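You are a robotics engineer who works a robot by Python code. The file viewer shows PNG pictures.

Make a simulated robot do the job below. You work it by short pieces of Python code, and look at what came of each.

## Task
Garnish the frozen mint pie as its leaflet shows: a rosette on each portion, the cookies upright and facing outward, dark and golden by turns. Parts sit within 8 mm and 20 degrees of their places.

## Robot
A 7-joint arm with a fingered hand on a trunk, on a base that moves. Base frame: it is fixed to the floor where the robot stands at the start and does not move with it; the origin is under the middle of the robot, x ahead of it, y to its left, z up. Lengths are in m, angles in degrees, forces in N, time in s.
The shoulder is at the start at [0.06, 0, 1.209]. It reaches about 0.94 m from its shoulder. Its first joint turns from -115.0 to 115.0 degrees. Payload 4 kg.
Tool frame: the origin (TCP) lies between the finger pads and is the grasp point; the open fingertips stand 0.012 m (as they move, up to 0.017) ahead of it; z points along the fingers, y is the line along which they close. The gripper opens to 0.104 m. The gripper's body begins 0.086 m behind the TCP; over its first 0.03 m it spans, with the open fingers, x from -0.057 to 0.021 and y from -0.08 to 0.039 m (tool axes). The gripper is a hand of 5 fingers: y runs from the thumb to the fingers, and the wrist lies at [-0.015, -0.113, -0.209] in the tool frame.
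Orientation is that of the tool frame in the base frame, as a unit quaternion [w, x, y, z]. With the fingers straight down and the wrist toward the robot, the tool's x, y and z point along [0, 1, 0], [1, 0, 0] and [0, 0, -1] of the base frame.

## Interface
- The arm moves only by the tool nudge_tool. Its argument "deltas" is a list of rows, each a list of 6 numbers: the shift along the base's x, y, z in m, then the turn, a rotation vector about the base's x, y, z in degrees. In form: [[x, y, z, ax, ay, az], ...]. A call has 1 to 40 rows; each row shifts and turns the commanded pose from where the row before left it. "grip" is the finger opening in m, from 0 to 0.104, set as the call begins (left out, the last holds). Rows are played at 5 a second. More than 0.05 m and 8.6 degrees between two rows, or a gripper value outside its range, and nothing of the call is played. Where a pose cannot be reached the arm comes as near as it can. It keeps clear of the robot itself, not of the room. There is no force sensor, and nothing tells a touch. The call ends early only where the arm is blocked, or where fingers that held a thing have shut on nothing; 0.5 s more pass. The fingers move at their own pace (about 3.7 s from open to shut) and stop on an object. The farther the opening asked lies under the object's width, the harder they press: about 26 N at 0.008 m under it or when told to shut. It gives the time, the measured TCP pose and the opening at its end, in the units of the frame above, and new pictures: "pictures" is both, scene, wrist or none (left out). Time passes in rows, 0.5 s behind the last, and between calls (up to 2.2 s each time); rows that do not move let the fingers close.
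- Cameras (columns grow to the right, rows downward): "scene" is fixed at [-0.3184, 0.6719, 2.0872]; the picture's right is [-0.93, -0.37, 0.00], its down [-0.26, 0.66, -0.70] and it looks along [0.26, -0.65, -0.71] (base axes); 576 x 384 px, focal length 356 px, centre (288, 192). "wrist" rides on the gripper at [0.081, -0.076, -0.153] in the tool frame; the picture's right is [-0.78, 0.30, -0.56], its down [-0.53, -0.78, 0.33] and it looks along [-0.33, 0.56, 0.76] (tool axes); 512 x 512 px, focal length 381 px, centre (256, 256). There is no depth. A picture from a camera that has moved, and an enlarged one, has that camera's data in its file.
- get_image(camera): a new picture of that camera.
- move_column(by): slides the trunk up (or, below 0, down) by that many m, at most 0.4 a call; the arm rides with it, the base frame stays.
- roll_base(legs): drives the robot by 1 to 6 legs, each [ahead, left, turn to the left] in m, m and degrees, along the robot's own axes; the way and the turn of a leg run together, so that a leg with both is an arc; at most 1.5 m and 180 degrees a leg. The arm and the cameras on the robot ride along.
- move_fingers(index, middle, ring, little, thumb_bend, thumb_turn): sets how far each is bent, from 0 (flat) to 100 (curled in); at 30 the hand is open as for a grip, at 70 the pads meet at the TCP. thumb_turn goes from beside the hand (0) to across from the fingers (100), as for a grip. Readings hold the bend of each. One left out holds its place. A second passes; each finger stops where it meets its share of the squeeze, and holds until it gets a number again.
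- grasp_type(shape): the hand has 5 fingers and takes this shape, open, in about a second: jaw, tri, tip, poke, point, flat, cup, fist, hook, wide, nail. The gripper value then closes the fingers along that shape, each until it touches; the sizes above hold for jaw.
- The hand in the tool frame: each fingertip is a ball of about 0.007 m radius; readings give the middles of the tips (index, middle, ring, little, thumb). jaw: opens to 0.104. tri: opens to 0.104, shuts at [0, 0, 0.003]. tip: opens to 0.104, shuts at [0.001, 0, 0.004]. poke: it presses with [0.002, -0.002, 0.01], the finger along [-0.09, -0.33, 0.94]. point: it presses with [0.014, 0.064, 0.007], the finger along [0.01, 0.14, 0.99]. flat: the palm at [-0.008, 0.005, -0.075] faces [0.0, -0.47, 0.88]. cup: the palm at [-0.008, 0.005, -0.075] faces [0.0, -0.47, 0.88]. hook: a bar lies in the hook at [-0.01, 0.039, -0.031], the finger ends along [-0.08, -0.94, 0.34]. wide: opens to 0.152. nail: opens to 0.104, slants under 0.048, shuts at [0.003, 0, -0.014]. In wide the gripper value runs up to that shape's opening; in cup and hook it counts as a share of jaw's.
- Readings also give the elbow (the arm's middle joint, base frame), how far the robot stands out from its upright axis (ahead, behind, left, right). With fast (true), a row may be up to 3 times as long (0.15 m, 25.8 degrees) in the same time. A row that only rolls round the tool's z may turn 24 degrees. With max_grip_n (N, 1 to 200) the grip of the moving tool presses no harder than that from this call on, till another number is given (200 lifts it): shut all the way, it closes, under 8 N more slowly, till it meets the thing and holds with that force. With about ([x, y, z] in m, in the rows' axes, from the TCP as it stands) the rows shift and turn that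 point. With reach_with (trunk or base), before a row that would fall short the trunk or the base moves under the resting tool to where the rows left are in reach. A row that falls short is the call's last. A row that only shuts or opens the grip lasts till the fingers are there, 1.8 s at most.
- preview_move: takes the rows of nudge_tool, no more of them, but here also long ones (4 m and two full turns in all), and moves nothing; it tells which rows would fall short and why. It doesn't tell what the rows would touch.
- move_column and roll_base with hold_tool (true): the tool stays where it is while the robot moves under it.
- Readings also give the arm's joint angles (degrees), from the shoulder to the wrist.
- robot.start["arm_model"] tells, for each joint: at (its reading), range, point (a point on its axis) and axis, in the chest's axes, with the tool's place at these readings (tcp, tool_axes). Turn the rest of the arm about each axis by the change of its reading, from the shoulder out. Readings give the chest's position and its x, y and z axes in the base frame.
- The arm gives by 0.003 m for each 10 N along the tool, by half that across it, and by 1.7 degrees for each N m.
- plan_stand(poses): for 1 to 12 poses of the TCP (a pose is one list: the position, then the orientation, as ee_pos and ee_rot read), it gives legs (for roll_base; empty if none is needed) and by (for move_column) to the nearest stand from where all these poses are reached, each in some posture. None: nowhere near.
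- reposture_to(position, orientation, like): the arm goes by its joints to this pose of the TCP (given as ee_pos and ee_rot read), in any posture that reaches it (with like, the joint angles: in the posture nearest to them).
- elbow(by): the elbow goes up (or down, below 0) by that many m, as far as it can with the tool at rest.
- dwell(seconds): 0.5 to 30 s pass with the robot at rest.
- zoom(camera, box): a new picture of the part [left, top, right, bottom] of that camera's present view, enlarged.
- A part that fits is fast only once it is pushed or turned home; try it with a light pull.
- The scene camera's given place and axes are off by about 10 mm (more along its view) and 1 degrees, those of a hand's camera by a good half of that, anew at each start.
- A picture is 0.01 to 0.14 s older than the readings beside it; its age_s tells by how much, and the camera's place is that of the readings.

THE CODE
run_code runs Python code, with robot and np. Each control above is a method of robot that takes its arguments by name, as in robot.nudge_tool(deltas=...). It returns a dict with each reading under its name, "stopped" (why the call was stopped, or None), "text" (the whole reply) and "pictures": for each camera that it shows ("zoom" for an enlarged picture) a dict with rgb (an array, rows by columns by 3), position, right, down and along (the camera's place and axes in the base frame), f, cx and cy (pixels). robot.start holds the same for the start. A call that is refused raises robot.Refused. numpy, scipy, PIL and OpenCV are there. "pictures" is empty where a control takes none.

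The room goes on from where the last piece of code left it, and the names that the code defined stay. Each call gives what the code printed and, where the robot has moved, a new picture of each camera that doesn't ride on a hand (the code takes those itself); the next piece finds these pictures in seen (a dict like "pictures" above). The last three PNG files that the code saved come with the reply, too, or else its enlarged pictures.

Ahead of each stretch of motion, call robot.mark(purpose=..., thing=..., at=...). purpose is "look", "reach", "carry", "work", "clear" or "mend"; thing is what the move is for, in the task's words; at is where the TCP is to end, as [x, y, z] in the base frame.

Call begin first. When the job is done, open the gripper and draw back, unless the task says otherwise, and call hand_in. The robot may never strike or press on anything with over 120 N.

Request:
begin()

```text
The code runs in /workdir/runs/start0.
time: 0.0
ee_pos: [0.3392, -0.2864, 1.1245]
ee_rot: [0.001, 0.708, 0.706, 0.0]
width: 0.1039
shape: jaw
bend: [30.0, 30.0, 30.0, 30.0, 30.0, 97.0]
fingertips: [[0.007, 0.0584, 0.0028], [-0.0107, 0.0594, 0.0042], [-0.0279, 0.0596, 0.0009], [-0.0429, 0.0567, -0.0192], [0.0003, -0.0592, 0.0014]]
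joint angles: [61.9, 11.5, 0.7, 117.0, 49.7, 43.5, -96.1]
elbow: [0.0934, -0.061, 1.5535]
trunk travel left (down, up): [-0.789, 0.201]
robot x, y, heading: [-0.0017, 0.0039, 0.0]
stands out: [0.415, 0.276, 0.276, 0.351]
chest position: [0.0006, -0.0006, 1.2088]
chest axes: [[1.0, 0.0, -0.0005], [0.0, 1.0, 0.0002], [0.0005, -0.0002, 1.0]]
at 0 s; pictures: scene
```

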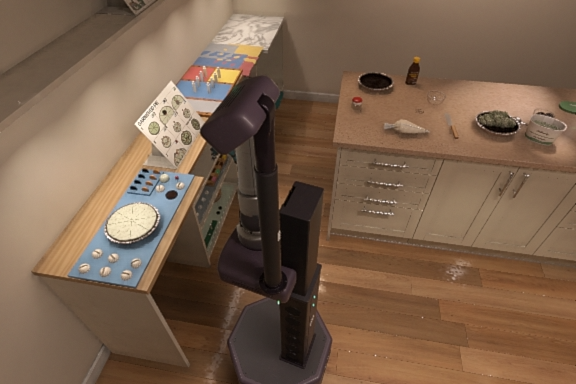

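```python
from PIL import Image
import json
print({k:v for k,v in robot.start.items() if k not in ('pictures',)})
def save(p,name):
    Image.fromarray(p['rgb']).save(name)
z=robot.zoom(camera='scene',box=[125,75,221,171]); p=z['pictures']['zoom']; print({k:v for k,v in p.items() if k!='rgb'},p['rgb'].shape); save(p,'z1.png'); zl=p
z=robot.zoom(camera='scene',box=[110,155,206,219]); p=z['pictures']['zoom']; save(p,'z2.png'); zc=p
z=robot.zoom(camera='scene',box=[65,190,175,295]); p=z['pictures']['zoom']; save(p,'z3.png'); zp=p
```

```text
{'stopped': None, 'text': 'time: 0.0\nee_pos: [0.3392, -0.2864, 1.1245]\nee_rot: [0.001, 0.708, 0.706, 0.0]\nwidth: 0.1039\nshape: jaw\nbend: [30.0, 30.0, 30.0, 30.0, 30.0, 97.0]\nfingertips: [[0.007, 0.0584, 0.0028], [-0.0107, 0.0594, 0.0042], [-0.0279, 0.0596, 0.0009], [-0.0429, 0.0567, -0.0192], [0.0003, -0.0592, 0.0014]]\njoint angles: [61.9, 11.5, 0.7, 117.0, 49.7, 43.5, -96.1]\nelbow: [0.0934, -0.061, 1.5535]\ntrunk travel left (down, up): [-0.789, 0.201]\nrobot x, y, heading: [-0.0017, 0.0039, 0.0]\nstands out: [0.415, 0.276, 0.276, 0.351]\nchest position: [0.0006, -0.0006, 1.2088]\nchest axes: [[1.0, 0.0, -0.0005], [0.0, 1.0, 0.0002], [0.0005, -0.0002, 1.0]]', 'time': 0.0, 'ee_pos': [0.3392, -0.2864, 1.1245], 'ee_rot': [0.001, 0.708, 0.706, 0.0], 'width': 0.1039, 'shape': 'jaw', 'bend': [30.0, 30.0, 30.0, 30.0, 30.0, 97.0], 'fingertips': [[0.007, 0.0584, 0.0028], [-0.0107, 0.0594, 0.0042], [-0.0279, 0.0596, 0.0009], [-0.0429, 0.0567, -0.0192], [0.0003, -0.0592, 0.0014]], 'joint angles': [61.9, 11.5, 0.7, 117.0, 49.7, 43.5, -96.1], 'elbow': [0.0934, -0.061, 1.5535], 'trunk travel left (down, up)': [-0.789, 0.201], 'robot x, y, heading': [-0.0017, 0.0039, 0.0], 'stands out': [0.415, 0.276, 0.276, 0.351], 'chest position': [0.0006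, -0.0006, 1.2088], 'chest axes': [[1.0, 0.0, -0.0005], [0.0, 1.0, 0.0002], [0.0005, -0.0002, 1.0]], 'arm_model': {'at': [61.93, 11.51, 0.71, 117.04, 49.72, 43.52, -96.1], 'range': [[-112.0, 112.0], [-18.0, 155.0], [-147.0, 147.0], [2.0, 152.0], [-164.0, 164.0], [-115.0, 115.0], [-172.0, 172.0]], 'point': [[0.0594, 0.0002, -0.0999], [0.0593, 0.0002, 0.0001], [0.0692, -0.0182, 0.103], [0.092, -0.0613, 0.3431], [0.1344, -0.138, 0.2734], [0.2244, -0.3011, 0.1251], [0.2665, -0.3011, 0.0693]], 'axis': [[0.0005, -0.0002, -1.0], [0.8824, 0.4706, 0.0004], [0.0934, -0.1759, 0.98], [0.8766, 0.4813, 0.0029], [0.3781, -0.6849, -0.6228], [0.7939, -0.1061, 0.5987], [0.6021, -0.0003, -0.7984]], 'slides': [False, False, False, False, False, False, False], 'tcp': [0.3379, -0.2861, -0.084], 'tool_axes': [[0.0001, 1.0, -0.0003], [1.0, -0.0001, 0.0003], [0.0003, -0.0003, -1.0]]}}
{'position': array([-0.3184,  0.6719,  2.0872]), 'right': array([-0.9304, -0.3666,  0.    ]), 'down': array([-0.2608,  0.6618, -0.7028]), 'along': array([ 0.2576, -0.6539, -0.7113]), 'f': 1424.0, 'cx': 748.0, 'cy': 468.0, 'age_s': 0.037} (384, 576, 3)
at 0 s; pictures: z1.png, z2.png, z3.png
```

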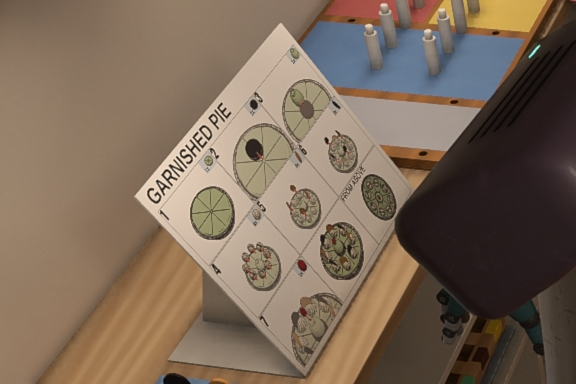

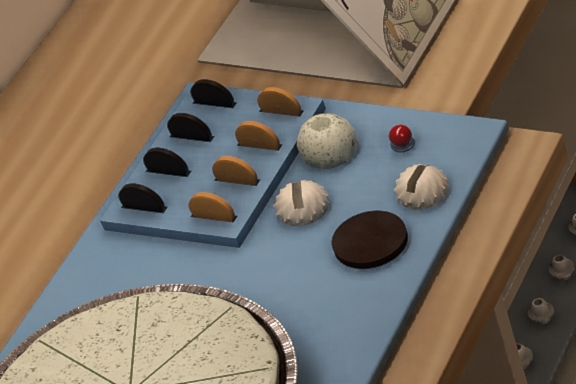

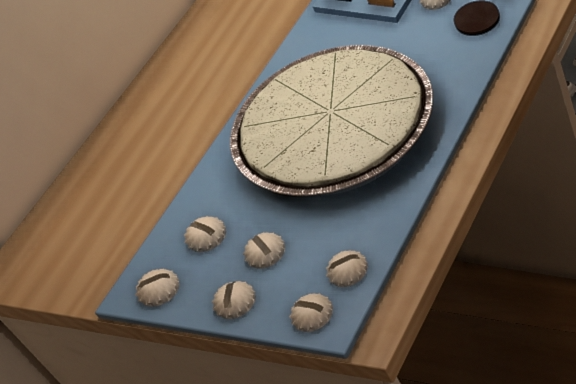

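```python
import cv2
r=robot.get_image(camera='wrist'); w0=r['pictures']['wrist']; save(w0,'w0.png'); print({k:v for k,v in w0.items() if k!='rgb'})
# mosaic of scene at 6x
def mosaic(cam,box,step=(96,64)):
    x0,y0,x1,y1=box
    nx=int(np.ceil((x1-x0)/step[0])); ny=int(np.ceil((y1-y0)/step[1]))
    rows=[]; first=None
    for j in range(ny):
        row=[]
        for i in range(nx):
            p=robot.zoom(camera=cam,box=[x0+i*step[0],y0+j*step[1],x0+(i+1)*step[0],y0+(j+1)*step[1]])['pictures']['zoom']
            if first is None: first=dict(p)
            row.append(p['rgb'])
        rows.append(np.hstack(row))
    first['rgb']=np.vstack(rows)
    return first
S=mosaic('scene',[40,60,232,316]); print({k:v for k,v in S.items() if k!='rgb'},S['rgb'].shape); save(S,'S.png')
def proj(p,X):
    X=np.asarray(X,float)-p['position']
    z=X@p['along']
    return np.stack([p['cx']+p['f']*(X@p['right'])/z,p['cy']+p['f']*(X@p['down'])/z],-1)
def ray(p,uv):
    uv=np.asarray(uv,float)
    d=p['along']+((uv[...,0:1]-p['cx'])/p['f'])*p['right']+((uv[...,1:2]-p['cy'])/p['f'])*p['down']
    return d/np.linalg.norm(d,axis=-1,keepdims=True)
def onz(p,uv,z):
    d=ray(p,uv); t=(z-p['position'][2])/d[...,2:3]
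    return p['position']+t*d
c=np.array([[135,196],[280,23],[420,200],[305,375]],float)
c=proj(S,zl['position']+ray(zl,c)).astype(np.float32)
H=cv2.getPerspectiveTransform(c,np.float32([[50,50],[1050,50],[1050,1150],[50,1150]]))
Image.fromarray(cv2.warpPerspective(S['rgb'],H,(1100,1200),flags=cv2.INTER_CUBIC)).save('leaf.png')
```

```text
{'position': array([ 0.2626, -0.2058,  1.2768]), 'right': array([ 0.2978, -0.7752,  0.5571]), 'down': array([-0.7763, -0.5363, -0.3312]), 'along': array([ 0.5555, -0.3338, -0.7616]), 'f': 381.3, 'cx': 256.0, 'cy': 256.0, 'age_s': 0.018}
{'position': array([-0.3184,  0.6719,  2.0872]), 'right': array([-0.9304, -0.3666,  0.    ]), 'down': array([-0.2608,  0.6618, -0.7028]), 'along': array([ 0.2576, -0.6539, -0.7113]), 'f': 2136.1, 'cx': 1488.0, 'cy': 792.0, 'age_s': 0.037} (1536, 1152, 3)
at 0 s; pictures: w0.png, S.png, leaf.png
```

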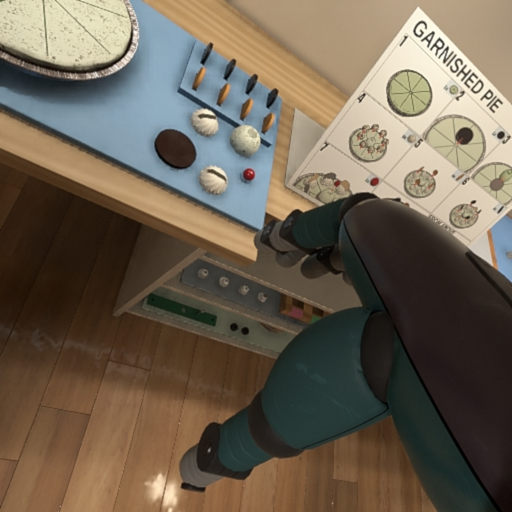

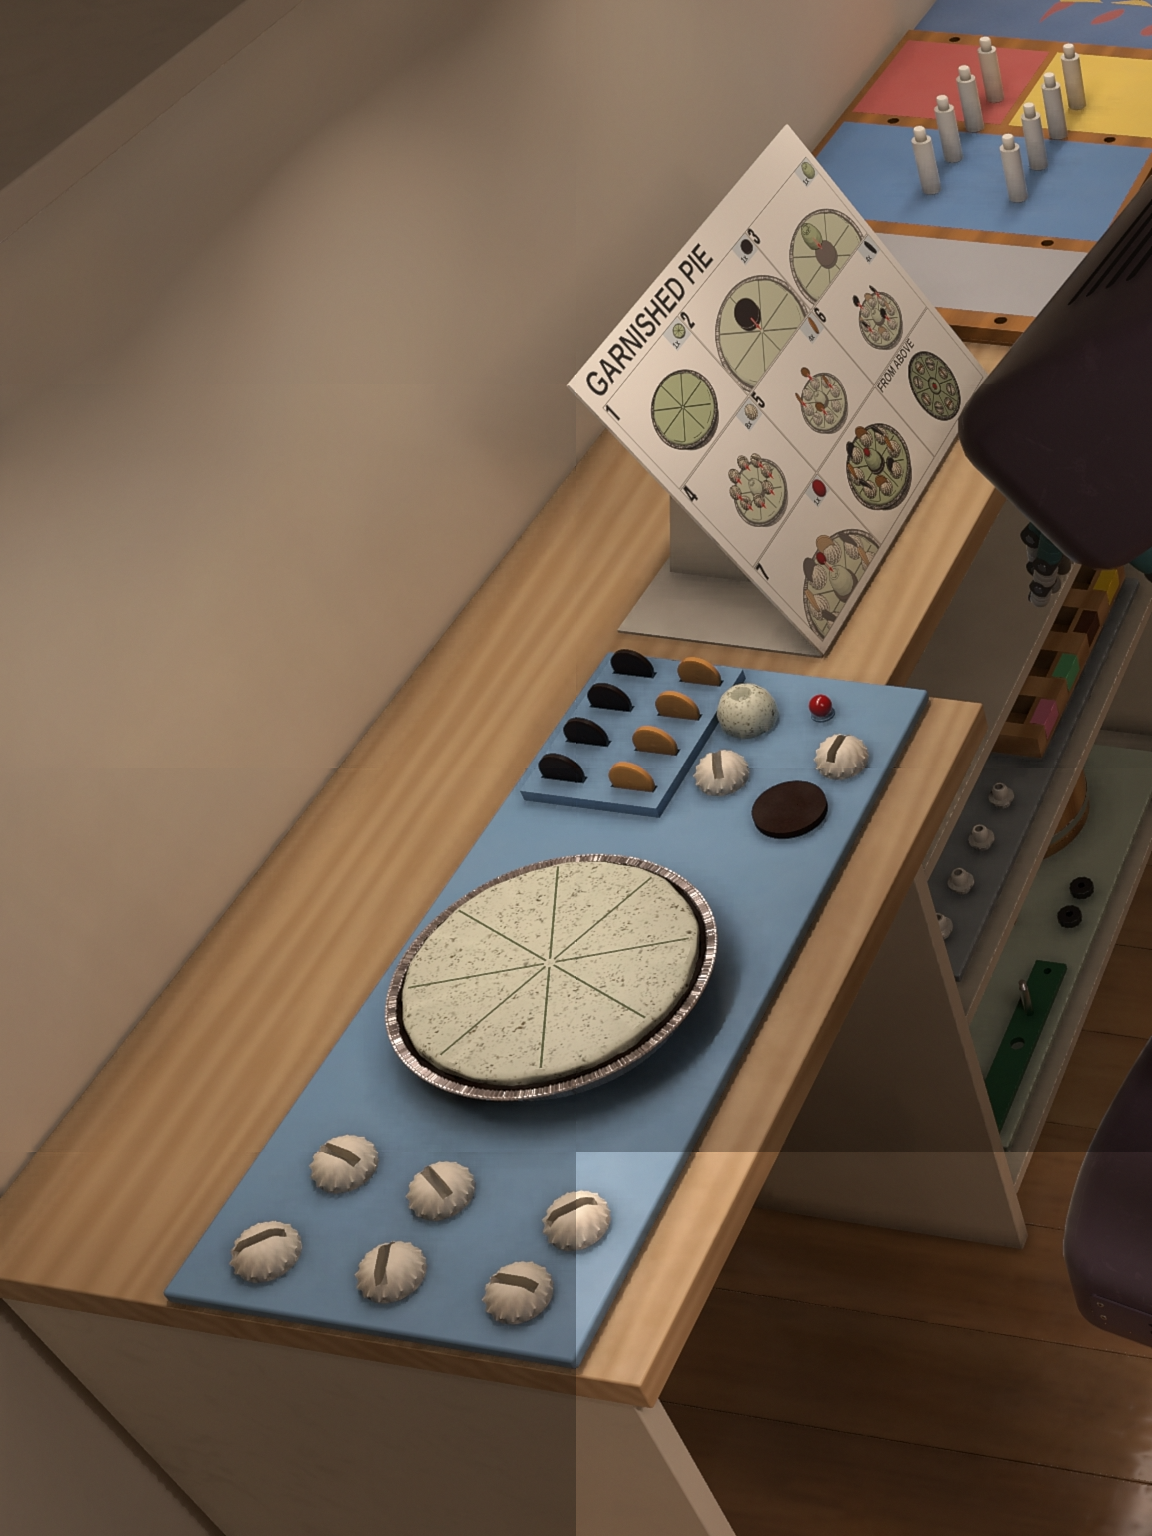

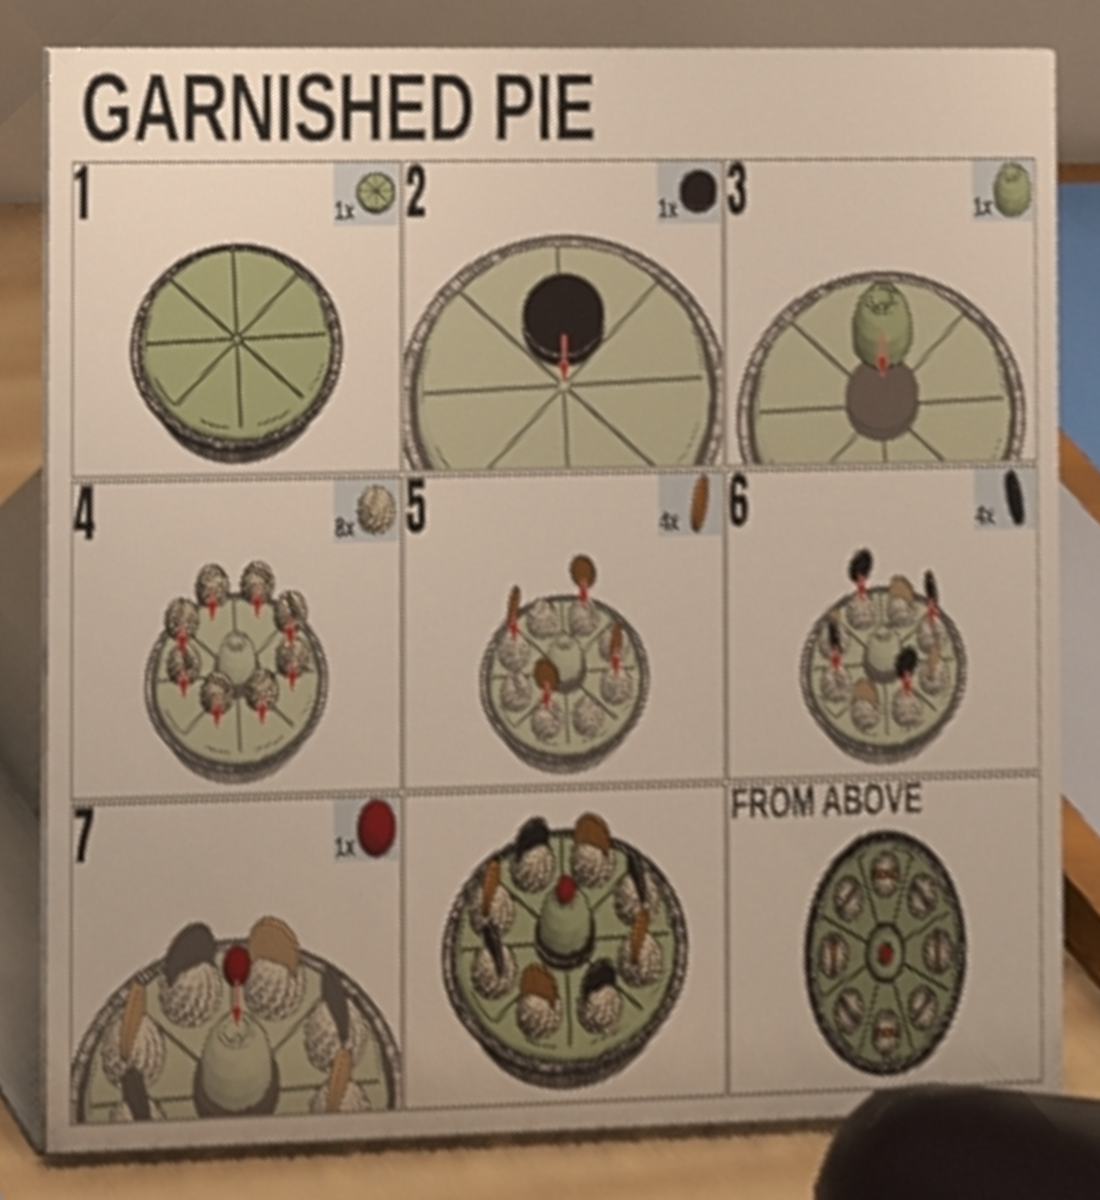

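```python
def wz(box,name=None):
    p=robot.zoom(camera='wrist',box=box)['pictures']['zoom']
    if name: save(p,name)
    return p
W0=mosaic('wrist',[0,0,512,256],step=(128,128)); print({k:v for k,v in W0.items() if k!='rgb'},W0['rgb'].shape)
Image.fromarray(W0['rgb'][:,:1200]).save('a.png')
Image.fromarray(W0['rgb'][:,1100:]).save('b.png')
acc=[]
for i in range(8):
    p=robot.zoom(camera='scene',box=[170,108,218,140])['pictures']['zoom']; acc.append(p['rgb'].astype(float))
FA=dict(p); FA['rgb']=np.mean(acc,0).astype(np.uint8)
Image.fromarray(FA['rgb']).resize((1152,768),Image.LANCZOS).save('c.png')
```

```text
{'position': array([ 0.2626, -0.2058,  1.2768]), 'right': array([ 0.2978, -0.7752,  0.5571]), 'down': array([-0.7763, -0.5363, -0.3312]), 'along': array([ 0.5555, -0.3338, -0.7616]), 'f': 1525.4, 'cx': 1024.0, 'cy': 1024.0, 'age_s': 0.018} (1024, 2048, 3)
at 0 s; pictures: a.png, b.png, c.png
```

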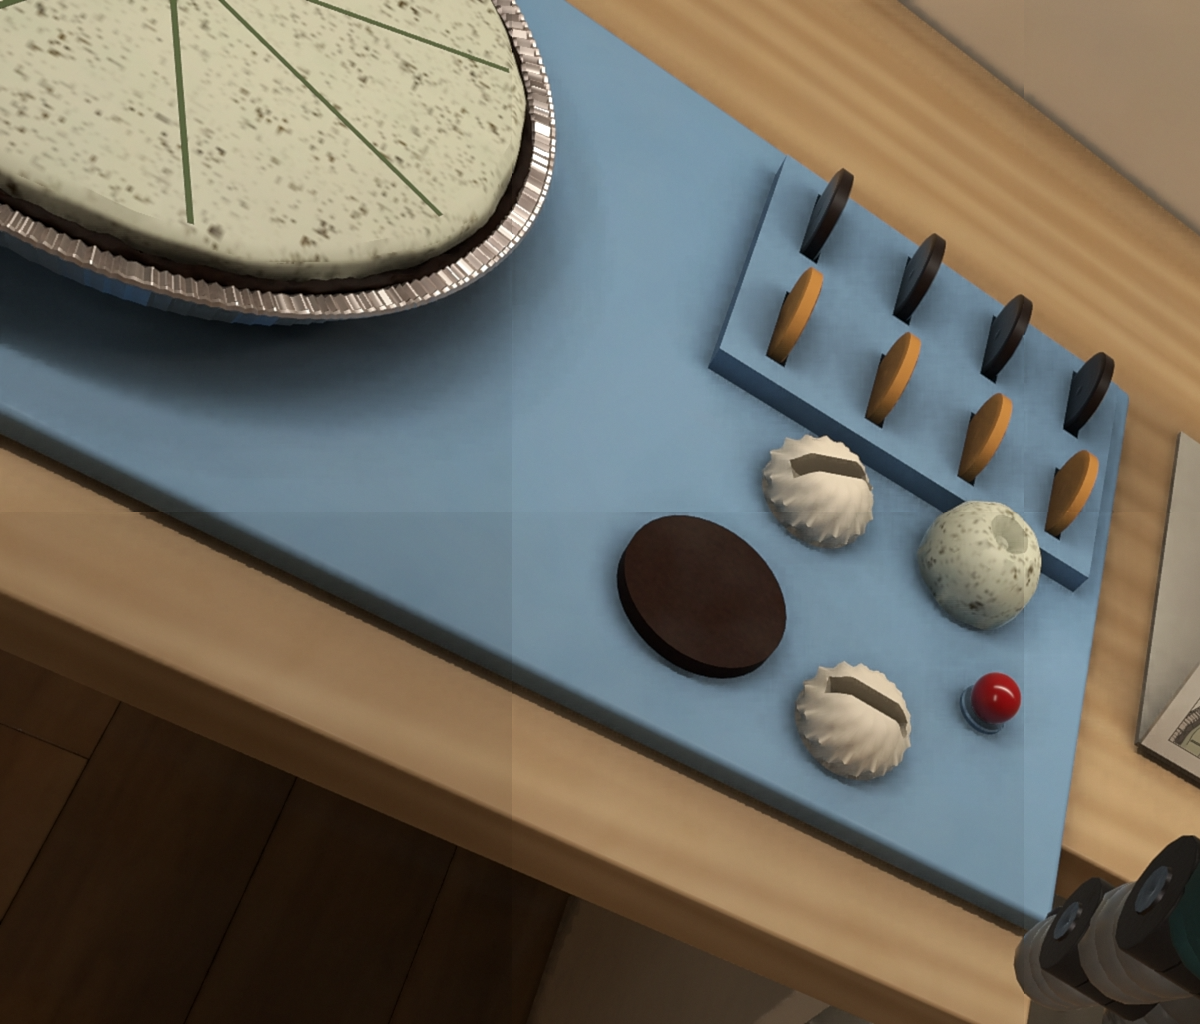

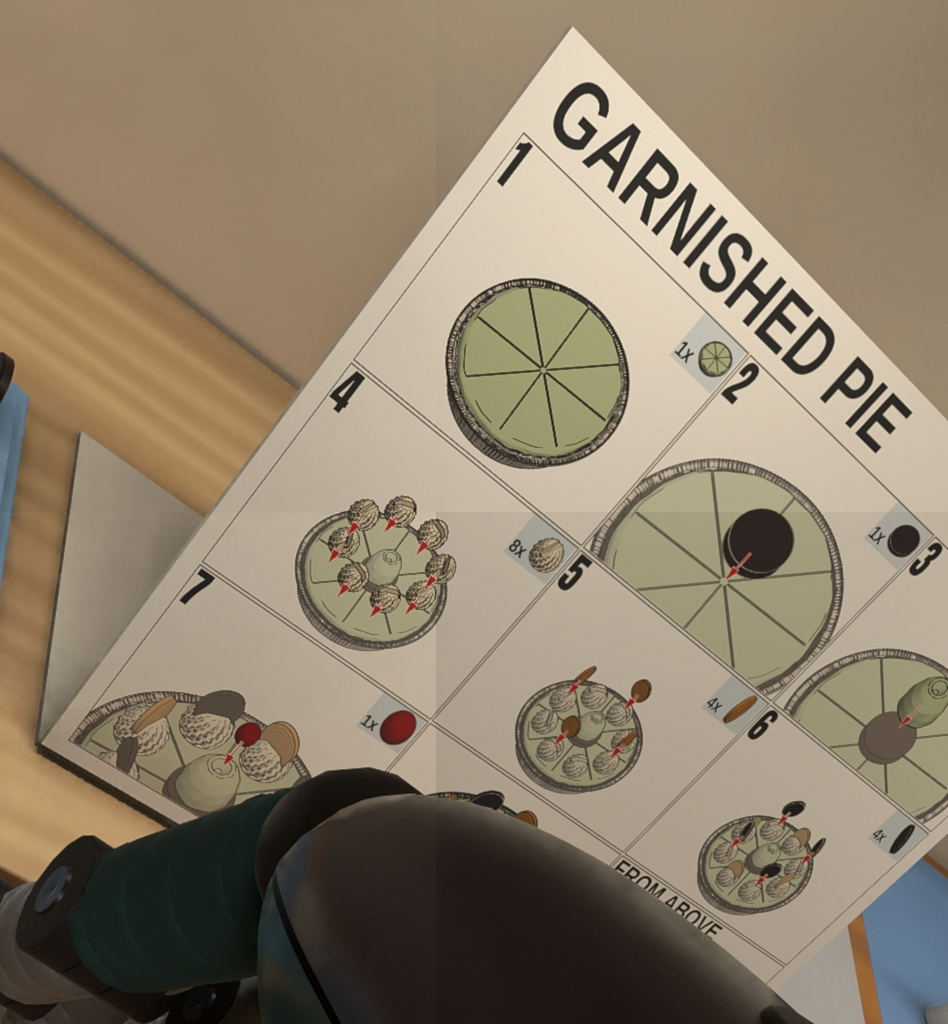

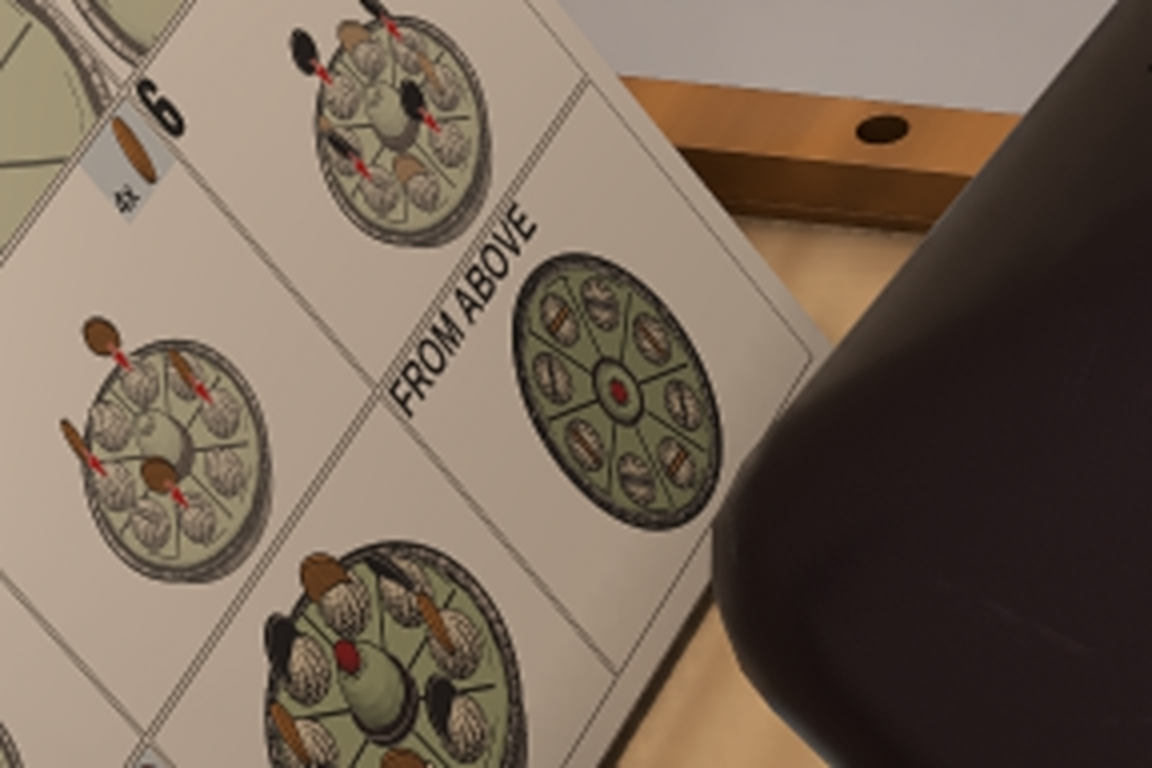

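```python
def tri(obs):
    A=np.zeros((3,3));b=np.zeros(3)
    for p,uv in obs:
        d=ray(p,uv);M=np.eye(3)-np.outer(d,d);A+=M;b+=M@p['position']
    X=np.linalg.solve(A,b)
    res=[np.linalg.norm(np.cross(X-p['position'],ray(p,uv))) for p,uv in obs]
    return X,np.array(res)
np.set_printoptions(precision=4,suppress=True,linewidth=160)
for n,a,b in [('cherry',(820,705),(996,697)),('rack',(658,806),(720,347)),('rack2',(521,792),(783,157)),('mat',(928,690),(1047,920)),('l1',(686,938),(190,222)),('l2',(650,879),(440,214)),('l3',(557,868),(508,70)),('wafer',(790,807),(705,591))]:
    print(n,*tri([(S,a),(W0,b)]))
# rectify from above
pts=np.array([[560,318],[600,303],[653,339],[682,405],[677,462],[636,479],[584,445],[553,379]],float)/2
ang=np.radians(np.arange(8)*45-90)
dst=np.stack([500+300*np.cos(ang),500+300*np.sin(ang)],1)
H,_=cv2.findHomography(pts,dst)
im=cv2.warpPerspective(FA['rgb'],H,(1000,1000),flags=cv2.INTER_CUBIC)
im=np.clip(im*1.6,0,255).astype(np.uint8)
Image.fromarray(im).save('a.png')
```

```text
cherry [ 0.6599 -0.3194  0.8904] [0.0016 0.0016]
rack [ 0.712  -0.1748  0.8906] [0.0013 0.0013]
rack2 [ 0.826  -0.1509  0.8861] [0.0014 0.0014]
mat [ 0.5903 -0.3708  0.8875] [0.0009 0.0009]
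l1 [ 0.5893 -0.0546  0.9149] [0.0014 0.0014]
l2 [ 0.6507 -0.0934  0.9145] [0.0007 0.0007]
l3 [ 0.7221 -0.0771  0.9145] [0.0006 0.0006]
wafer [ 0.6195 -0.2156  0.8859] [0.0008 0.0008]
at 0 s; pictures: a.png
```

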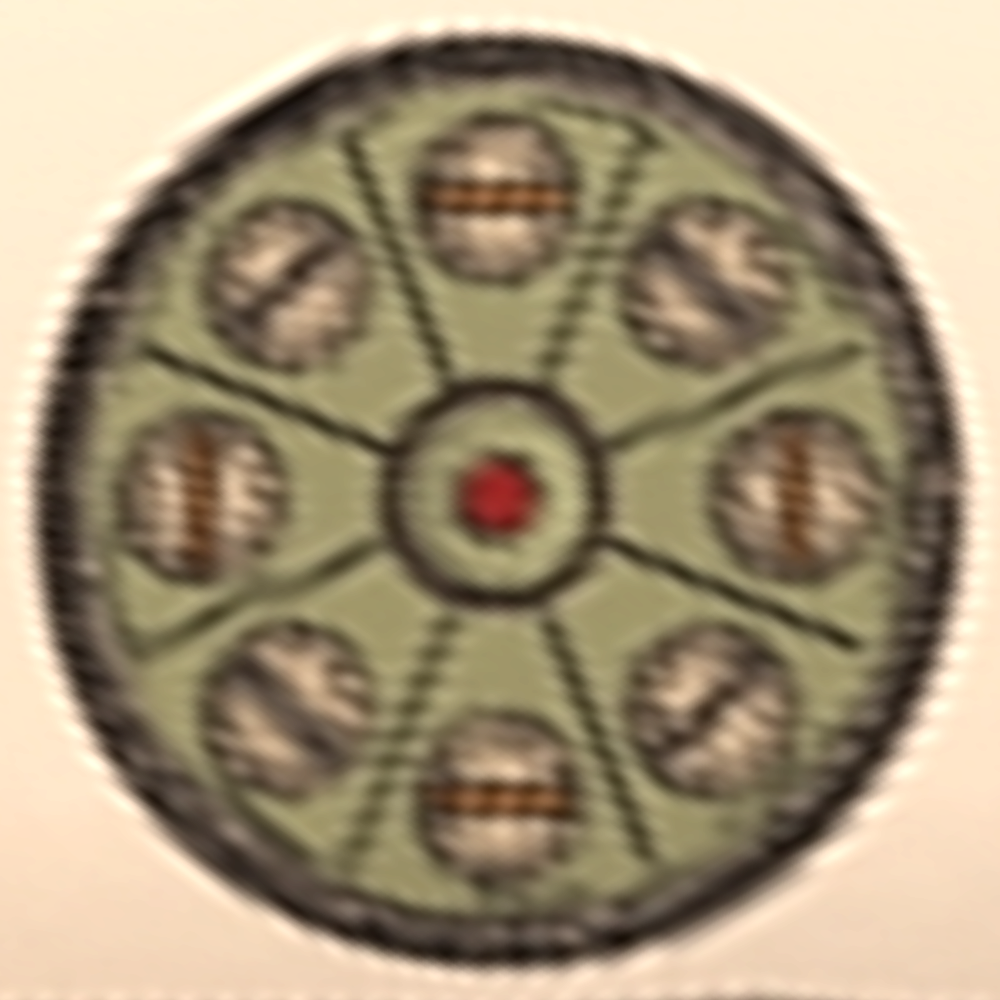

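```python
def ortho(p,z,xr,yr,res=0.0005,grid=0.05):
    # up = +x, left = +y
    xs=np.arange(xr[1],xr[0],-res); ys=np.arange(yr[1],yr[0],-res)
    X,Y=np.meshgrid(xs,ys,indexing='ij')
    uv=proj(p,np.stack([X,Y,np.full_like(X,z)],-1)).astype(np.float32)
    im=cv2.remap(p['rgb'],uv[...,0],uv[...,1],cv2.INTER_CUBIC)
    if grid:
        for x in np.arange(np.ceil(xr[0]/grid)*grid,xr[1],grid):
            r=int(round((xr[1]-x)/res)); cv2.line(im,(0,r),(12,r),(255,0,0),1); cv2.putText(im,'%.3f'%x,(14,r+4),0,0.4,(255,0,0),1)
            for y in np.arange(np.ceil(yr[0]/grid)*grid,yr[1],grid):
                c=int(round((yr[1]-y)/res)); cv2.drawMarker(im,(c,r),(255,0,0),0,5,1)
        for y in np.arange(np.ceil(yr[0]/grid)*grid,yr[1],grid):
            c=int(round((yr[1]-y)/res)); cv2.line(im,(c,0),(c,12),(255,0,0),1); cv2.putText(im,'%.3f'%y,(c-20,24),0,0.4,(255,0,0),1)
    return im
Image.fromarray(ortho(S,0.88,(0.35,0.95),(-0.5,0.5),res=0.0007)).save('a.png')
a=wz([160,410,260,510]); b=wz([245,195,345,295])
Image.fromarray(np.hstack([a['rgb'],b['rgb']])).save('b.png')
p=robot.zoom(camera='scene',box=[195,125,270,175])['pictures']['zoom']; Image.fromarray(np.clip(p['rgb']*1.5,0,255).astype(np.uint8)).save('c.png')
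```

```text
at 0 s; pictures: a.png, b.png, c.png
```

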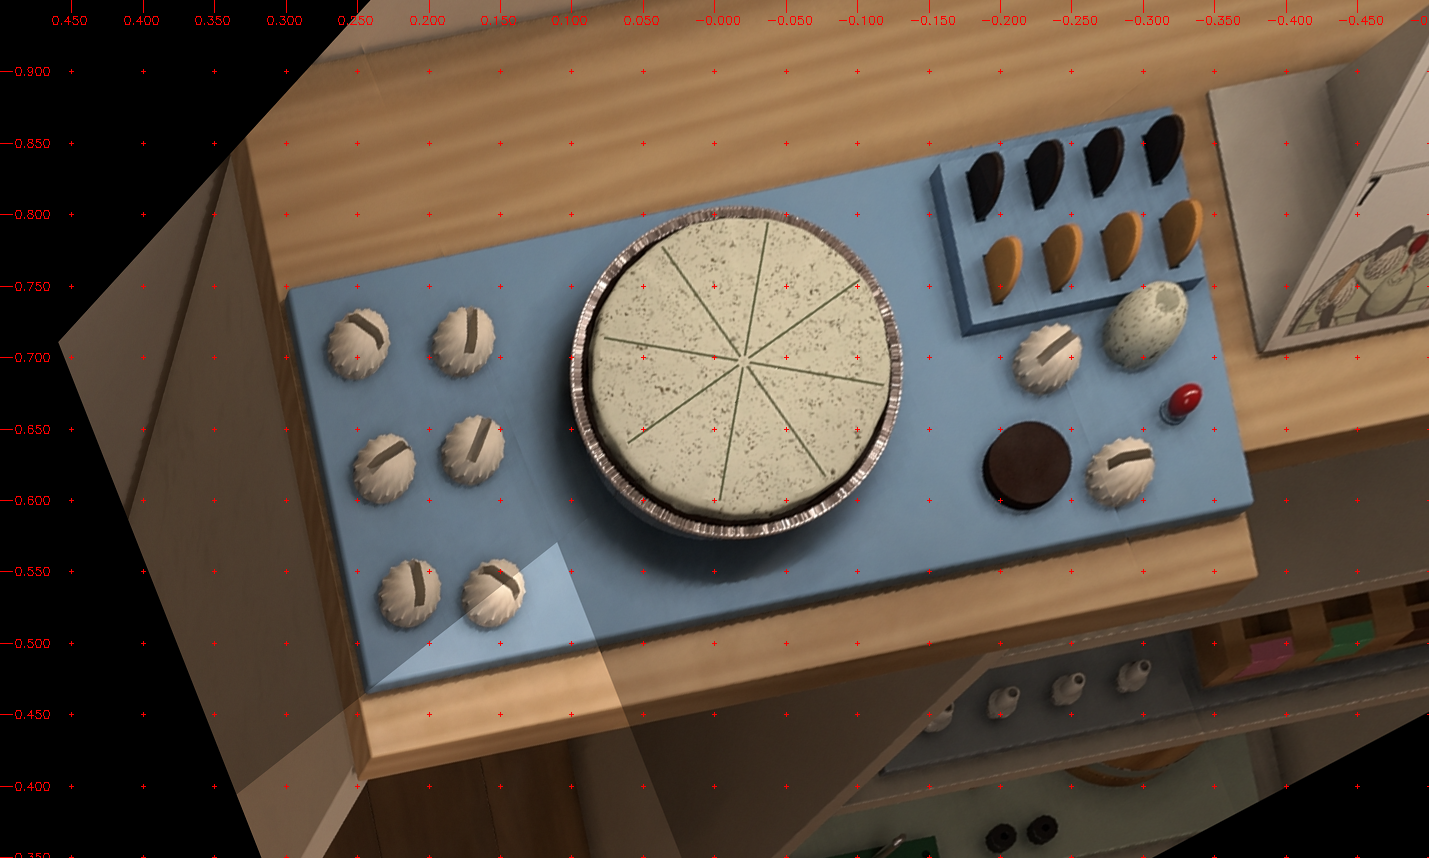

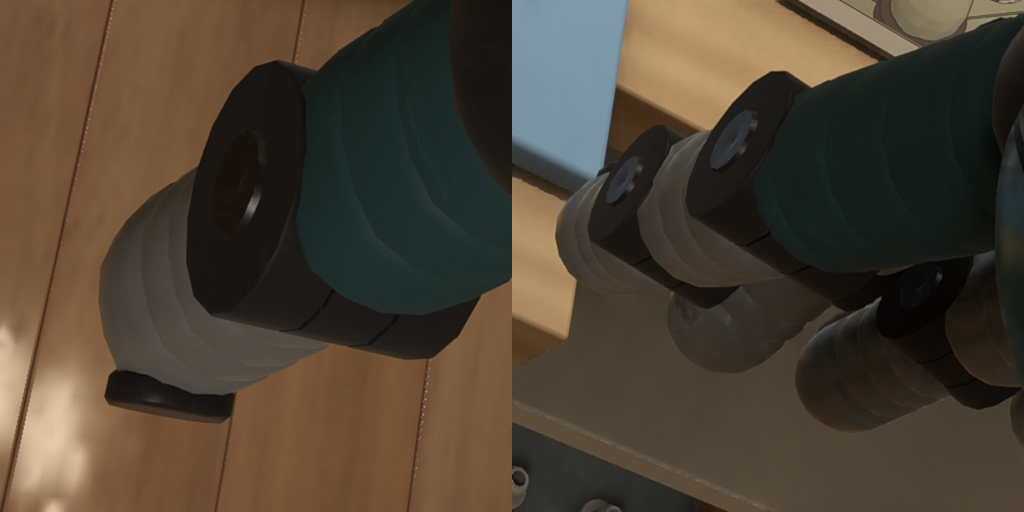

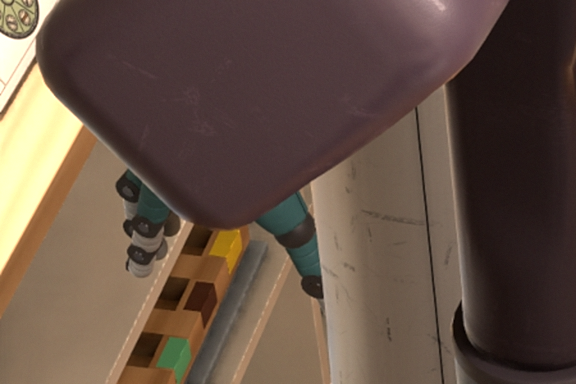

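```python
from scipy.spatial.transform import Rotation as Rot, Slerp
R0=np.array([[0,1,0],[1,0,0],[0,0,-1.]])
def Rz(a): return Rot.from_euler('z',a,degrees=True).as_matrix()
def Ry(psi): return Rz(psi)@R0
def q2R(q): return Rot.from_quat([q[1],q[2],q[3],q[0]]).as_matrix()
def R2q(R):
    q=Rot.from_matrix(R).as_quat(); return [q[3],q[0],q[1],q[2]]
cur=dict(p=np.array(robot.start['ee_pos']),R=q2R(robot.start['ee_rot']))
def delta(p0,Ra,p1,Rb): return list(map(float,np.r_[np.array(p1)-p0,np.degrees(Rot.from_matrix(Rb@Ra.T).as_rotvec())]))
r=robot.preview_move(deltas=[delta(cur['p'],cur['R'],[0.62,-0.215,0.89],Ry(0))]); print(r)
for nm,P in [('dark4',[0.84,-0.31,0.91]),('dark1',[0.815,-0.18,0.91]),('gold1',[0.755,-0.195,0.91]),('piefar',[0.74,0.015,0.95]),('pienear',[0.6,-0.015,0.95]),('rosL',[0.70,0.25,0.89]),('rosL2',[0.53,0.21,0.89])]:
    for psi in [-120,-78,-40,0,60,102,147]:
        r=robot.preview_move(deltas=[delta(cur['p'],cur['R'],[0.62,-0.1,1.0],Ry(0)),delta(np.array([0.62,-0.1,1.0]),Ry(0),P,Ry(psi))])
        print(nm,psi,r['text'].replace('\n',' | ')[:260])
```

```text
70.0 degrees; no clear posture reaches the last pose from here; it does with the base 0.3 m ahead and 0.0 to the left; with reach_with the robot looks for a place fr
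gold1 -120 would fall short: row 2 (row 2: joint 4 at its end (1 is at the shoulder); short by 0.023 m and 15.0 degrees; no clear posture reaches the last pose from here; it does with the base 0.1 m ahead and 0.0 to the left; it does with the tool turned by [8.0, -29.0, 
gold1 -78 every row is in reach | fingertips at the last pose, as now bent (base frame): [[0.772, -0.25, 0.907], [0.756, -0.255, 0.906], [0.739, -0.259, 0.91], [0.724, -0.26, 0.929], [0.742, -0.137, 0.909]]
gold1 -40 every row is in reach | fingertips at the last pose, as now bent (base frame): [[0.803, -0.227, 0.907], [0.793, -0.241, 0.906], [0.782, -0.254, 0.91], [0.771, -0.265, 0.929], [0.709, -0.157, 0.909]]
gold1 0 every row is in reach | fingertips at the last pose, as now bent (base frame): [[0.812, -0.189, 0.907], [0.813, -0.206, 0.906], [0.813, -0.223, 0.91], [0.811, -0.238, 0.929], [0.695, -0.195, 0.909]]
gold1 60 would fall short: row 2 (row 2: joint 4 at its end (1 is at the shoulder); short by 0.014 m and 4.0 degrees; no clear posture reaches the last pose from here; it does with the base 0.1 m ahead and 0.0 to the left; it does with the tool turned by [-15.0, -26.0,
gold1 102 would fall short: row 2 (row 2: joint 4 at its end (1 is at the shoulder); short by 0.053 m and 29.0 degrees; no clear posture reaches the last pose from here; it does with the base 0.2 m ahead and 0.0 to the left; with reach_with the robot looks for a place f
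gold1 147 would fall short: row 2 (row 2: joint 4 at its end (1 is at the shoulder); short by 0.079 m and 61.0 degrees; no clear posture reaches the last pose from here; it does with the base 0.2 m ahead and 0.0 to the left and the trunk moved by -0.15; with reach_with 
piefar -120 would fall short: row 2 (row 2: joint 4 at its end (1 is at the shoulder); short by 0.017 m and 12.0 degrees; no clear posture reaches the last pose from here; it does with the base 0.1 m ahead and 0.0 to the left; it does with the tool turned by [8.0, -29.0, 
piefar -78 every row is in reach | fingertips at the last pose, as now bent (base frame): [[0.757, -0.04, 0.947], [0.741, -0.045, 0.946], [0.724, -0.049, 0.95], [0.709, -0.05, 0.969], [0.727, 0.073, 0.949]]
piefar -40 every row is in reach | fingertips at the last pose, as now bent (base frame): [[0.788, -0.017, 0.947], [0.778, -0.031, 0.946], [0.767, -0.044, 0.95], [0.756, -0.055, 0.969], [0.694, 0.053, 0.949]]
piefar 0 every row is in reach | fingertips at the last pose, as now bent (base frame): [[0.797, 0.021, 0.947], [0.798, 0.004, 0.946], [0.798, -0.013, 0.95], [0.796, -0.028, 0.969], [0.68, 0.015, 0.949]]
piefar 60 every row is in reach | fingertips at the last pose, as now bent (base frame): [[0.763, 0.068, 0.947], [0.778, 0.061, 0.946], [0.793, 0.052, 0.95], [0.805, 0.043, 0.969], [0.71, -0.036, 0.949]]
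piefar 102 would fall short: row 2 (row 2: joint 4 at its end (1 is at the shoulder); short by 0.015 m and 9.0 degrees; no clear posture reaches the last pose from here; it does with the base 0.1 m ahead and 0.0 to the left; it does with the tool turned by [6.0, -29.0, 0
piefar 147 would fall short: row 2 (row 2: joint 4 at its end (1 is at the shoulder); short by 0.05 m and 41.0 degrees; no clear posture reaches the last pose from here; it does with the base 0.2 m ahead and 0.0 to the left; with reach_with the robot looks for a place fr
pienear -120 every row is in reach | fingertips at the last pose, as now bent (base frame): [[0.576, -0.068, 0.947], [0.56, -0.061, 0.946], [0.546, -0.052, 0.95], [0.534, -0.043, 0.969], [0.629, 0.036, 0.949]]
pienear -78 every row is in reach | fingertips at the last pose, as now bent (base frame): [[0.617, -0.07, 0.947], [0.601, -0.075, 0.946], [0.584, -0.079, 0.95], [0.569, -0.08, 0.969], [0.587, 0.043, 0.949]]
pienear -40 every row is in reach | fingertips at the last pose, as now bent (base frame): [[0.648, -0.047, 0.947], [0.638, -0.061, 0.946], [0.627, -0.074, 0.95], [0.616, -0.085, 0.969], [0.554, 0.023, 0.949]]
pienear 0 every row is in reach | fingertips at the last pose, as now bent (base frame): [[0.657, -0.009, 0.947], [0.658, -0.026, 0.946], [0.658, -0.043, 0.95], [0.656, -0.058, 0.969], [0.54, -0.015, 0.949]]
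pienear 60 every row is in reach | fingertips at the last pose, as now bent (base frame): [[0.623, 0.038, 0.947], [0.638, 0.031, 0.946], [0.653, 0.022, 0.95], [0.665, 0.013, 0.969], [0.57, -0.066, 0.949]]
pienear 102 every row is in reach | fingertips at the last pose, as now bent (base frame): [[0.581, 0.04, 0.947], [0.598, 0.045, 0.946], [0.614, 0.049, 0.95], [0.629, 0.05, 0.969], [0.612, -0.073, 0.949]]
pienear 147 every row is in reach | fingertips at the last pose, as now bent (base frame): [[0.547, 0.011, 0.947], [0.556, 0.026, 0.946], [0.565, 0.041, 0.95], [0.575, 0.052, 0.969], [0.649, -0.047, 0.949]]
rosL -120 would fall short: row 2 (row 2: joint 4 at its end (1 is at the shoulder); short by 0.068 m and 21.0 degrees; no clear posture reaches the last pose from here; it does with the base 0.2 m ahead and 0.0 to the left; with reach_with the robot looks for a place f
rosL -78 would fall short: row 2 (row 2: joint 4 at its end (1 is at the shoulder); short by 0.005 m and 1.0 degrees; the last pose is in reach with the trunk moved by -0.05 m; with reach_with the robot looks for a place from which the rows are in reach) | fingertips a
rosL -40 every row is in reach | fingertips at the last pose, as now bent (base frame): [[0.748, 0.218, 0.887], [0.738, 0.204, 0.886], [0.727, 0.191, 0.89], [0.716, 0.18, 0.909], [0.654, 0.288, 0.889]]
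rosL 0 every row is in reach | fingertips at the last pose, as now bent (base frame): [[0.757, 0.256, 0.887], [0.758, 0.239, 0.886], [0.758, 0.222, 0.89], [0.756, 0.207, 0.909], [0.64, 0.25, 0.889]]
rosL 60 every row is in reach | fingertips at the last pose, as now bent (base frame): [[0.723, 0.303, 0.887], [0.738, 0.296, 0.886], [0.753, 0.287, 0.89], [0.765, 0.278, 0.909], [0.67, 0.199, 0.889]]
rosL 102 every row is in reach | fingertips at the last pose, as now bent (base frame): [[0.681, 0.305, 0.887], [0.698, 0.31, 0.886], [0.714, 0.314, 0.89], [0.729, 0.315, 0.909], [0.712, 0.192, 0.889]]
rosL 147 would fall short: row 2 (row 2: joint 4 at its end (1 is at the shoulder); short by 0.074 m and 28.0 degrees; no clear posture reaches the last pose from here; it does with the base 0.2 m ahead and 0.0 to the left; with reach_with the robot looks for a place f
rosL2 -120 every row is in reach | fingertips at the last pose, as now bent (base frame): [[0.506, 0.157, 0.887], [0.49, 0.164, 0.886], [0.476, 0.173, 0.89], [0.464, 0.182, 0.909], [0.559, 0.261, 0.889]]
rosL2 -78 every row is in reach | fingertips at the last pose, as now bent (base frame): [[0.547, 0.155, 0.887], [0.531, 0.15, 0.886], [0.514, 0.146, 0.89], [0.499, 0.145, 0.909], [0.517, 0.268, 0.889]]
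rosL2 -40 every row is in reach | fingertips at the last pose, as now bent (base frame): [[0.578, 0.178, 0.887], [0.568, 0.164, 0.886], [0.557, 0.151, 0.89], [0.546, 0.14, 0.909], [0.484, 0.248, 0.889]]
rosL2 0 every row is in reach | fingertips at the last pose, as now bent (base frame): [[0.587, 0.216, 0.887], [0.588, 0.199, 0.886], [0.588, 0.182, 0.89], [0.586, 0.167, 0.909], [0.47, 0.21, 0.889]]
rosL2 60 every row is in reach | fingertips at the last pose, as now bent (base frame): [[0.553, 0.263, 0.887], [0.568, 0.256, 0.886], [0.583, 0.247, 0.89], [0.595, 0.238, 0.909], [0.5, 0.159, 0.889]]
rosL2 102 every row is in reach | fingertips at the last pose, as now bent (base frame): [[0.511, 0.265, 0.887], [0.528, 0.27, 0.886], [0.544, 0.274, 0.89], [0.559, 0.275, 0.909], [0.542, 0.152, 0.889]]
rosL2 147 every row is in reach | fingertips at the last pose, as now bent (base frame): [[0.477, 0.236, 0.887], [0.486, 0.251, 0.886], [0.495, 0.266, 0.89], [0.505, 0.277, 0.909], [0.579, 0.178, 0.889]]
at 0 s; pictures: scene
```

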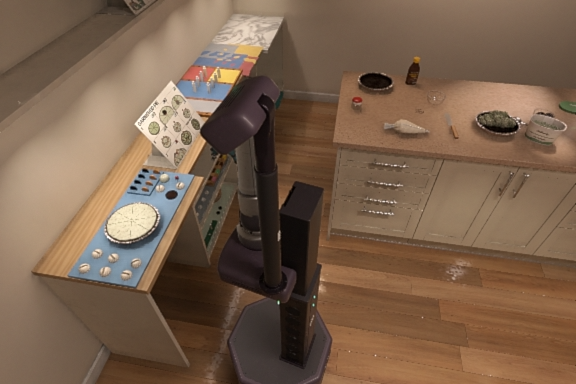

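```python
poses=[([0.84,-0.31,0.90],-78),([0.84,-0.31,1.0],-78),([0.815,-0.18,0.90],-78),([0.74,0.015,0.95],12),([0.71,0.06,0.95],57),([0.655,0.07,0.95],-78),([0.70,0.25,0.89],-46),([0.705,0.18,0.89],-80),([0.53,0.21,0.89],-80),([0.53,0.157,0.89],-36),([0.695,-0.23,0.89],40),([0.615,-0.28,0.89],13)]
r=robot.plan_stand(poses=[list(p)+R2q(Ry(a)) for p,a in poses]); print(r['text'])
AM=robot.start['arm_model']
def fk(q,all=False):
    R=np.eye(3);t=np.zeros(3);pts=[]
    for i in range(7):
        a=np.array(AM['axis'][i]);a/=np.linalg.norm(a);p=np.array(AM['point'][i])
        pts.append(R@p+t)
        Ri=Rot.from_rotvec(a*np.radians(q[i]-AM['at'][i])).as_matrix()
        t=R@(p-Ri@p)+t;R=R@Ri
    P=R@np.array(AM['tcp'])+t; Rt=R@np.array(AM['tool_axes']).T
    return (P,Rt,np.array(pts)) if all else (P,Rt)
for sh in [(0.06,0),(0.1,0),(0.1,-0.03)]:
    out=[]
    for P,psi in poses:
        Pn=np.array(P)-[sh[0],sh[1],0]
        r=robot.preview_move(deltas=[delta(cur['p'],cur['R'],[0.55,-0.1,1.0],Ry(0)),delta(np.array([0.55,-0.1,1.0]),Ry(0),Pn,Ry(psi))])
        out.append('ok' if r['text'].startswith('every') else r['text'][:120])
    print(sh,out)
print([k for k in r])
print(onz(S,proj(S,seen['scene']['position']+ray(seen['scene'],np.array([[188,366.],[210,267]]))),0))
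```

```text
legs: [[0.225, 0.0, 0.0]]
by: 0.0
(0.06, 0) ['would fall short: row 2 (row 2: joint 4 at its end (1 is at the shoulder); short by 0.012 m and 3.0 degrees; no clear po', 'would fall short: row 2 (row 2: joint 4 at its end (1 is at the shoulder); short by 0.007 m and 2.0 degrees; no clear po', 'ok', 'ok', 'ok', 'ok', 'ok', 'ok', 'ok', 'ok', 'ok', 'ok']
(0.1, 0) ['ok', 'ok', 'ok', 'ok', 'ok', 'ok', 'ok', 'ok', 'ok', 'ok', 'ok', 'ok']
(0.1, -0.03) ['ok', 'ok', 'ok', 'ok', 'ok', 'ok', 'ok', 'ok', 'ok', 'ok', 'ok', 'ok']
['stopped', 'text', 'every row is in reach', 'fingertips at the last pose, as now bent (base frame)', 'pictures']
[[ 0.4562  0.2218  0.    ]
 [ 0.6689 -0.3826  0.    ]]
at 0 s; pictures: scene
```

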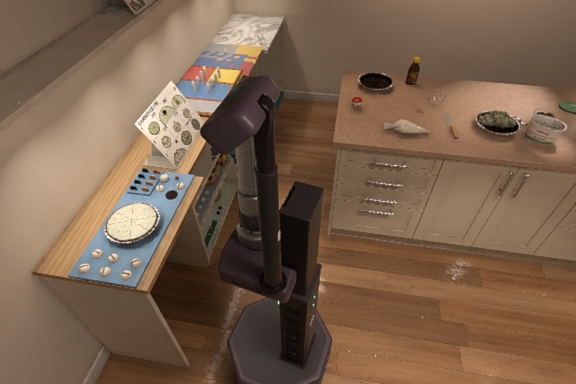

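```python
robot.mark(purpose='reach',thing='chocolate wafer',at=[0.62,-0.215,0.89])
r=robot.roll_base(legs=[[0.13,0,0]]); print(r['text'])
r=robot.grasp_type(shape='tri'); print(r['text'])
views=[]
def snap(tag,full=True):
    r=robot.get_image(camera='wrist'); p=r['pictures']['wrist']
    M=mosaic('wrist',[0,0,512,512],step=(128,128)) if full else dict(p)
    M['tag']=tag; M['ee']=np.array(last['ee_pos']); M['R']=q2R(last['ee_rot']); M['tips']=np.array(last['fingertips']); M['low']=p['rgb']; M['q']=last['joint angles']
    views.append(M); return M
W0['ee']=np.array(robot.start['ee_pos']); W0['R']=q2R(robot.start['ee_rot']); W0['tag']='start'; views.append(W0)
last=r
V=snap('rolled'); Image.fromarray(V['rgb']).resize((1024,1024),Image.LANCZOS).save('a.png')
print(robot.get_image(camera='wrist')['text'])
for v in views:
    print(v['R'].T@(v['position']-v['ee']), (v['R'].T@np.stack([v['right'],v['down'],v['along']],1)).T.ravel())
```

```text
time: 1.7
ee_pos: [0.4722, -0.2853, 1.1248]
ee_rot: [0.0, 0.707, 0.707, 0.0]
width: 0.1039
shape: jaw
bend: [30.0, 30.0, 30.0, 30.0, 30.0, 97.0]
fingertips: [[0.007, 0.0584, 0.0028], [-0.0107, 0.0594, 0.0042], [-0.0279, 0.0596, 0.0009], [-0.0429, 0.0567, -0.0192], [0.0003, -0.0592, 0.0014]]
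joint angles: [61.9, 11.5, 0.7, 117.0, 49.6, 43.5, -96.0]
elbow: [0.2244, -0.0613, 1.5528]
trunk travel left (down, up): [-0.789, 0.201]
robot x, y, heading: [0.1318, -0.0053, -0.1]
stands out: [0.416, 0.276, 0.276, 0.351]
chest position: [0.1333, 0.0012, 1.2093]
chest axes: [[1.0, 0.0021, -0.0008], [-0.0021, 1.0, 0.0002], [0.0008, -0.0002, 1.0]]
time: 2.6
ee_pos: [0.472, -0.2853, 1.125]
ee_rot: [0.0, 0.707, 0.707, 0.0]
width: 0.1023
shape: tri
bend: [31.0, 30.0, 92.0, 92.0, 30.0, 97.0]
fingertips: [[0.0089, 0.0581, 0.0022], [-0.009, 0.0586, 0.0043], [-0.0259, -0.0084, -0.0502], [-0.0376, -0.0085, -0.0553], [0.0003, -0.0592, 0.0014]]
joint angles: [61.9, 11.5, 0.7, 117.0, 49.7, 43.5, -96.0]
elbow: [0.2244, -0.0613, 1.5528]
trunk travel left (down, up): [-0.789, 0.201]
robot x, y, heading: [0.132, -0.0053, -0.1]
stands out: [0.415, 0.276, 0.276, 0.351]
chest position: [0.1332, 0.0012, 1.2093]
chest axes: [[1.0, 0.0021, -0.0005], [-0.0021, 1.0, 0.0002], [0.0005, -0.0002, 1.0]]
taken
[ 0.0802 -0.0766 -0.1525] [-0.7751  0.3008 -0.5556 -0.538  -0.7752  0.3309 -0.3312  0.5554  0.7629]
[ 0.081  -0.0781 -0.1516] [-0.776   0.2976 -0.5561 -0.5355 -0.7767  0.3316 -0.3333  0.5551  0.7621]
at 3 s; pictures: scene, a.png
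```

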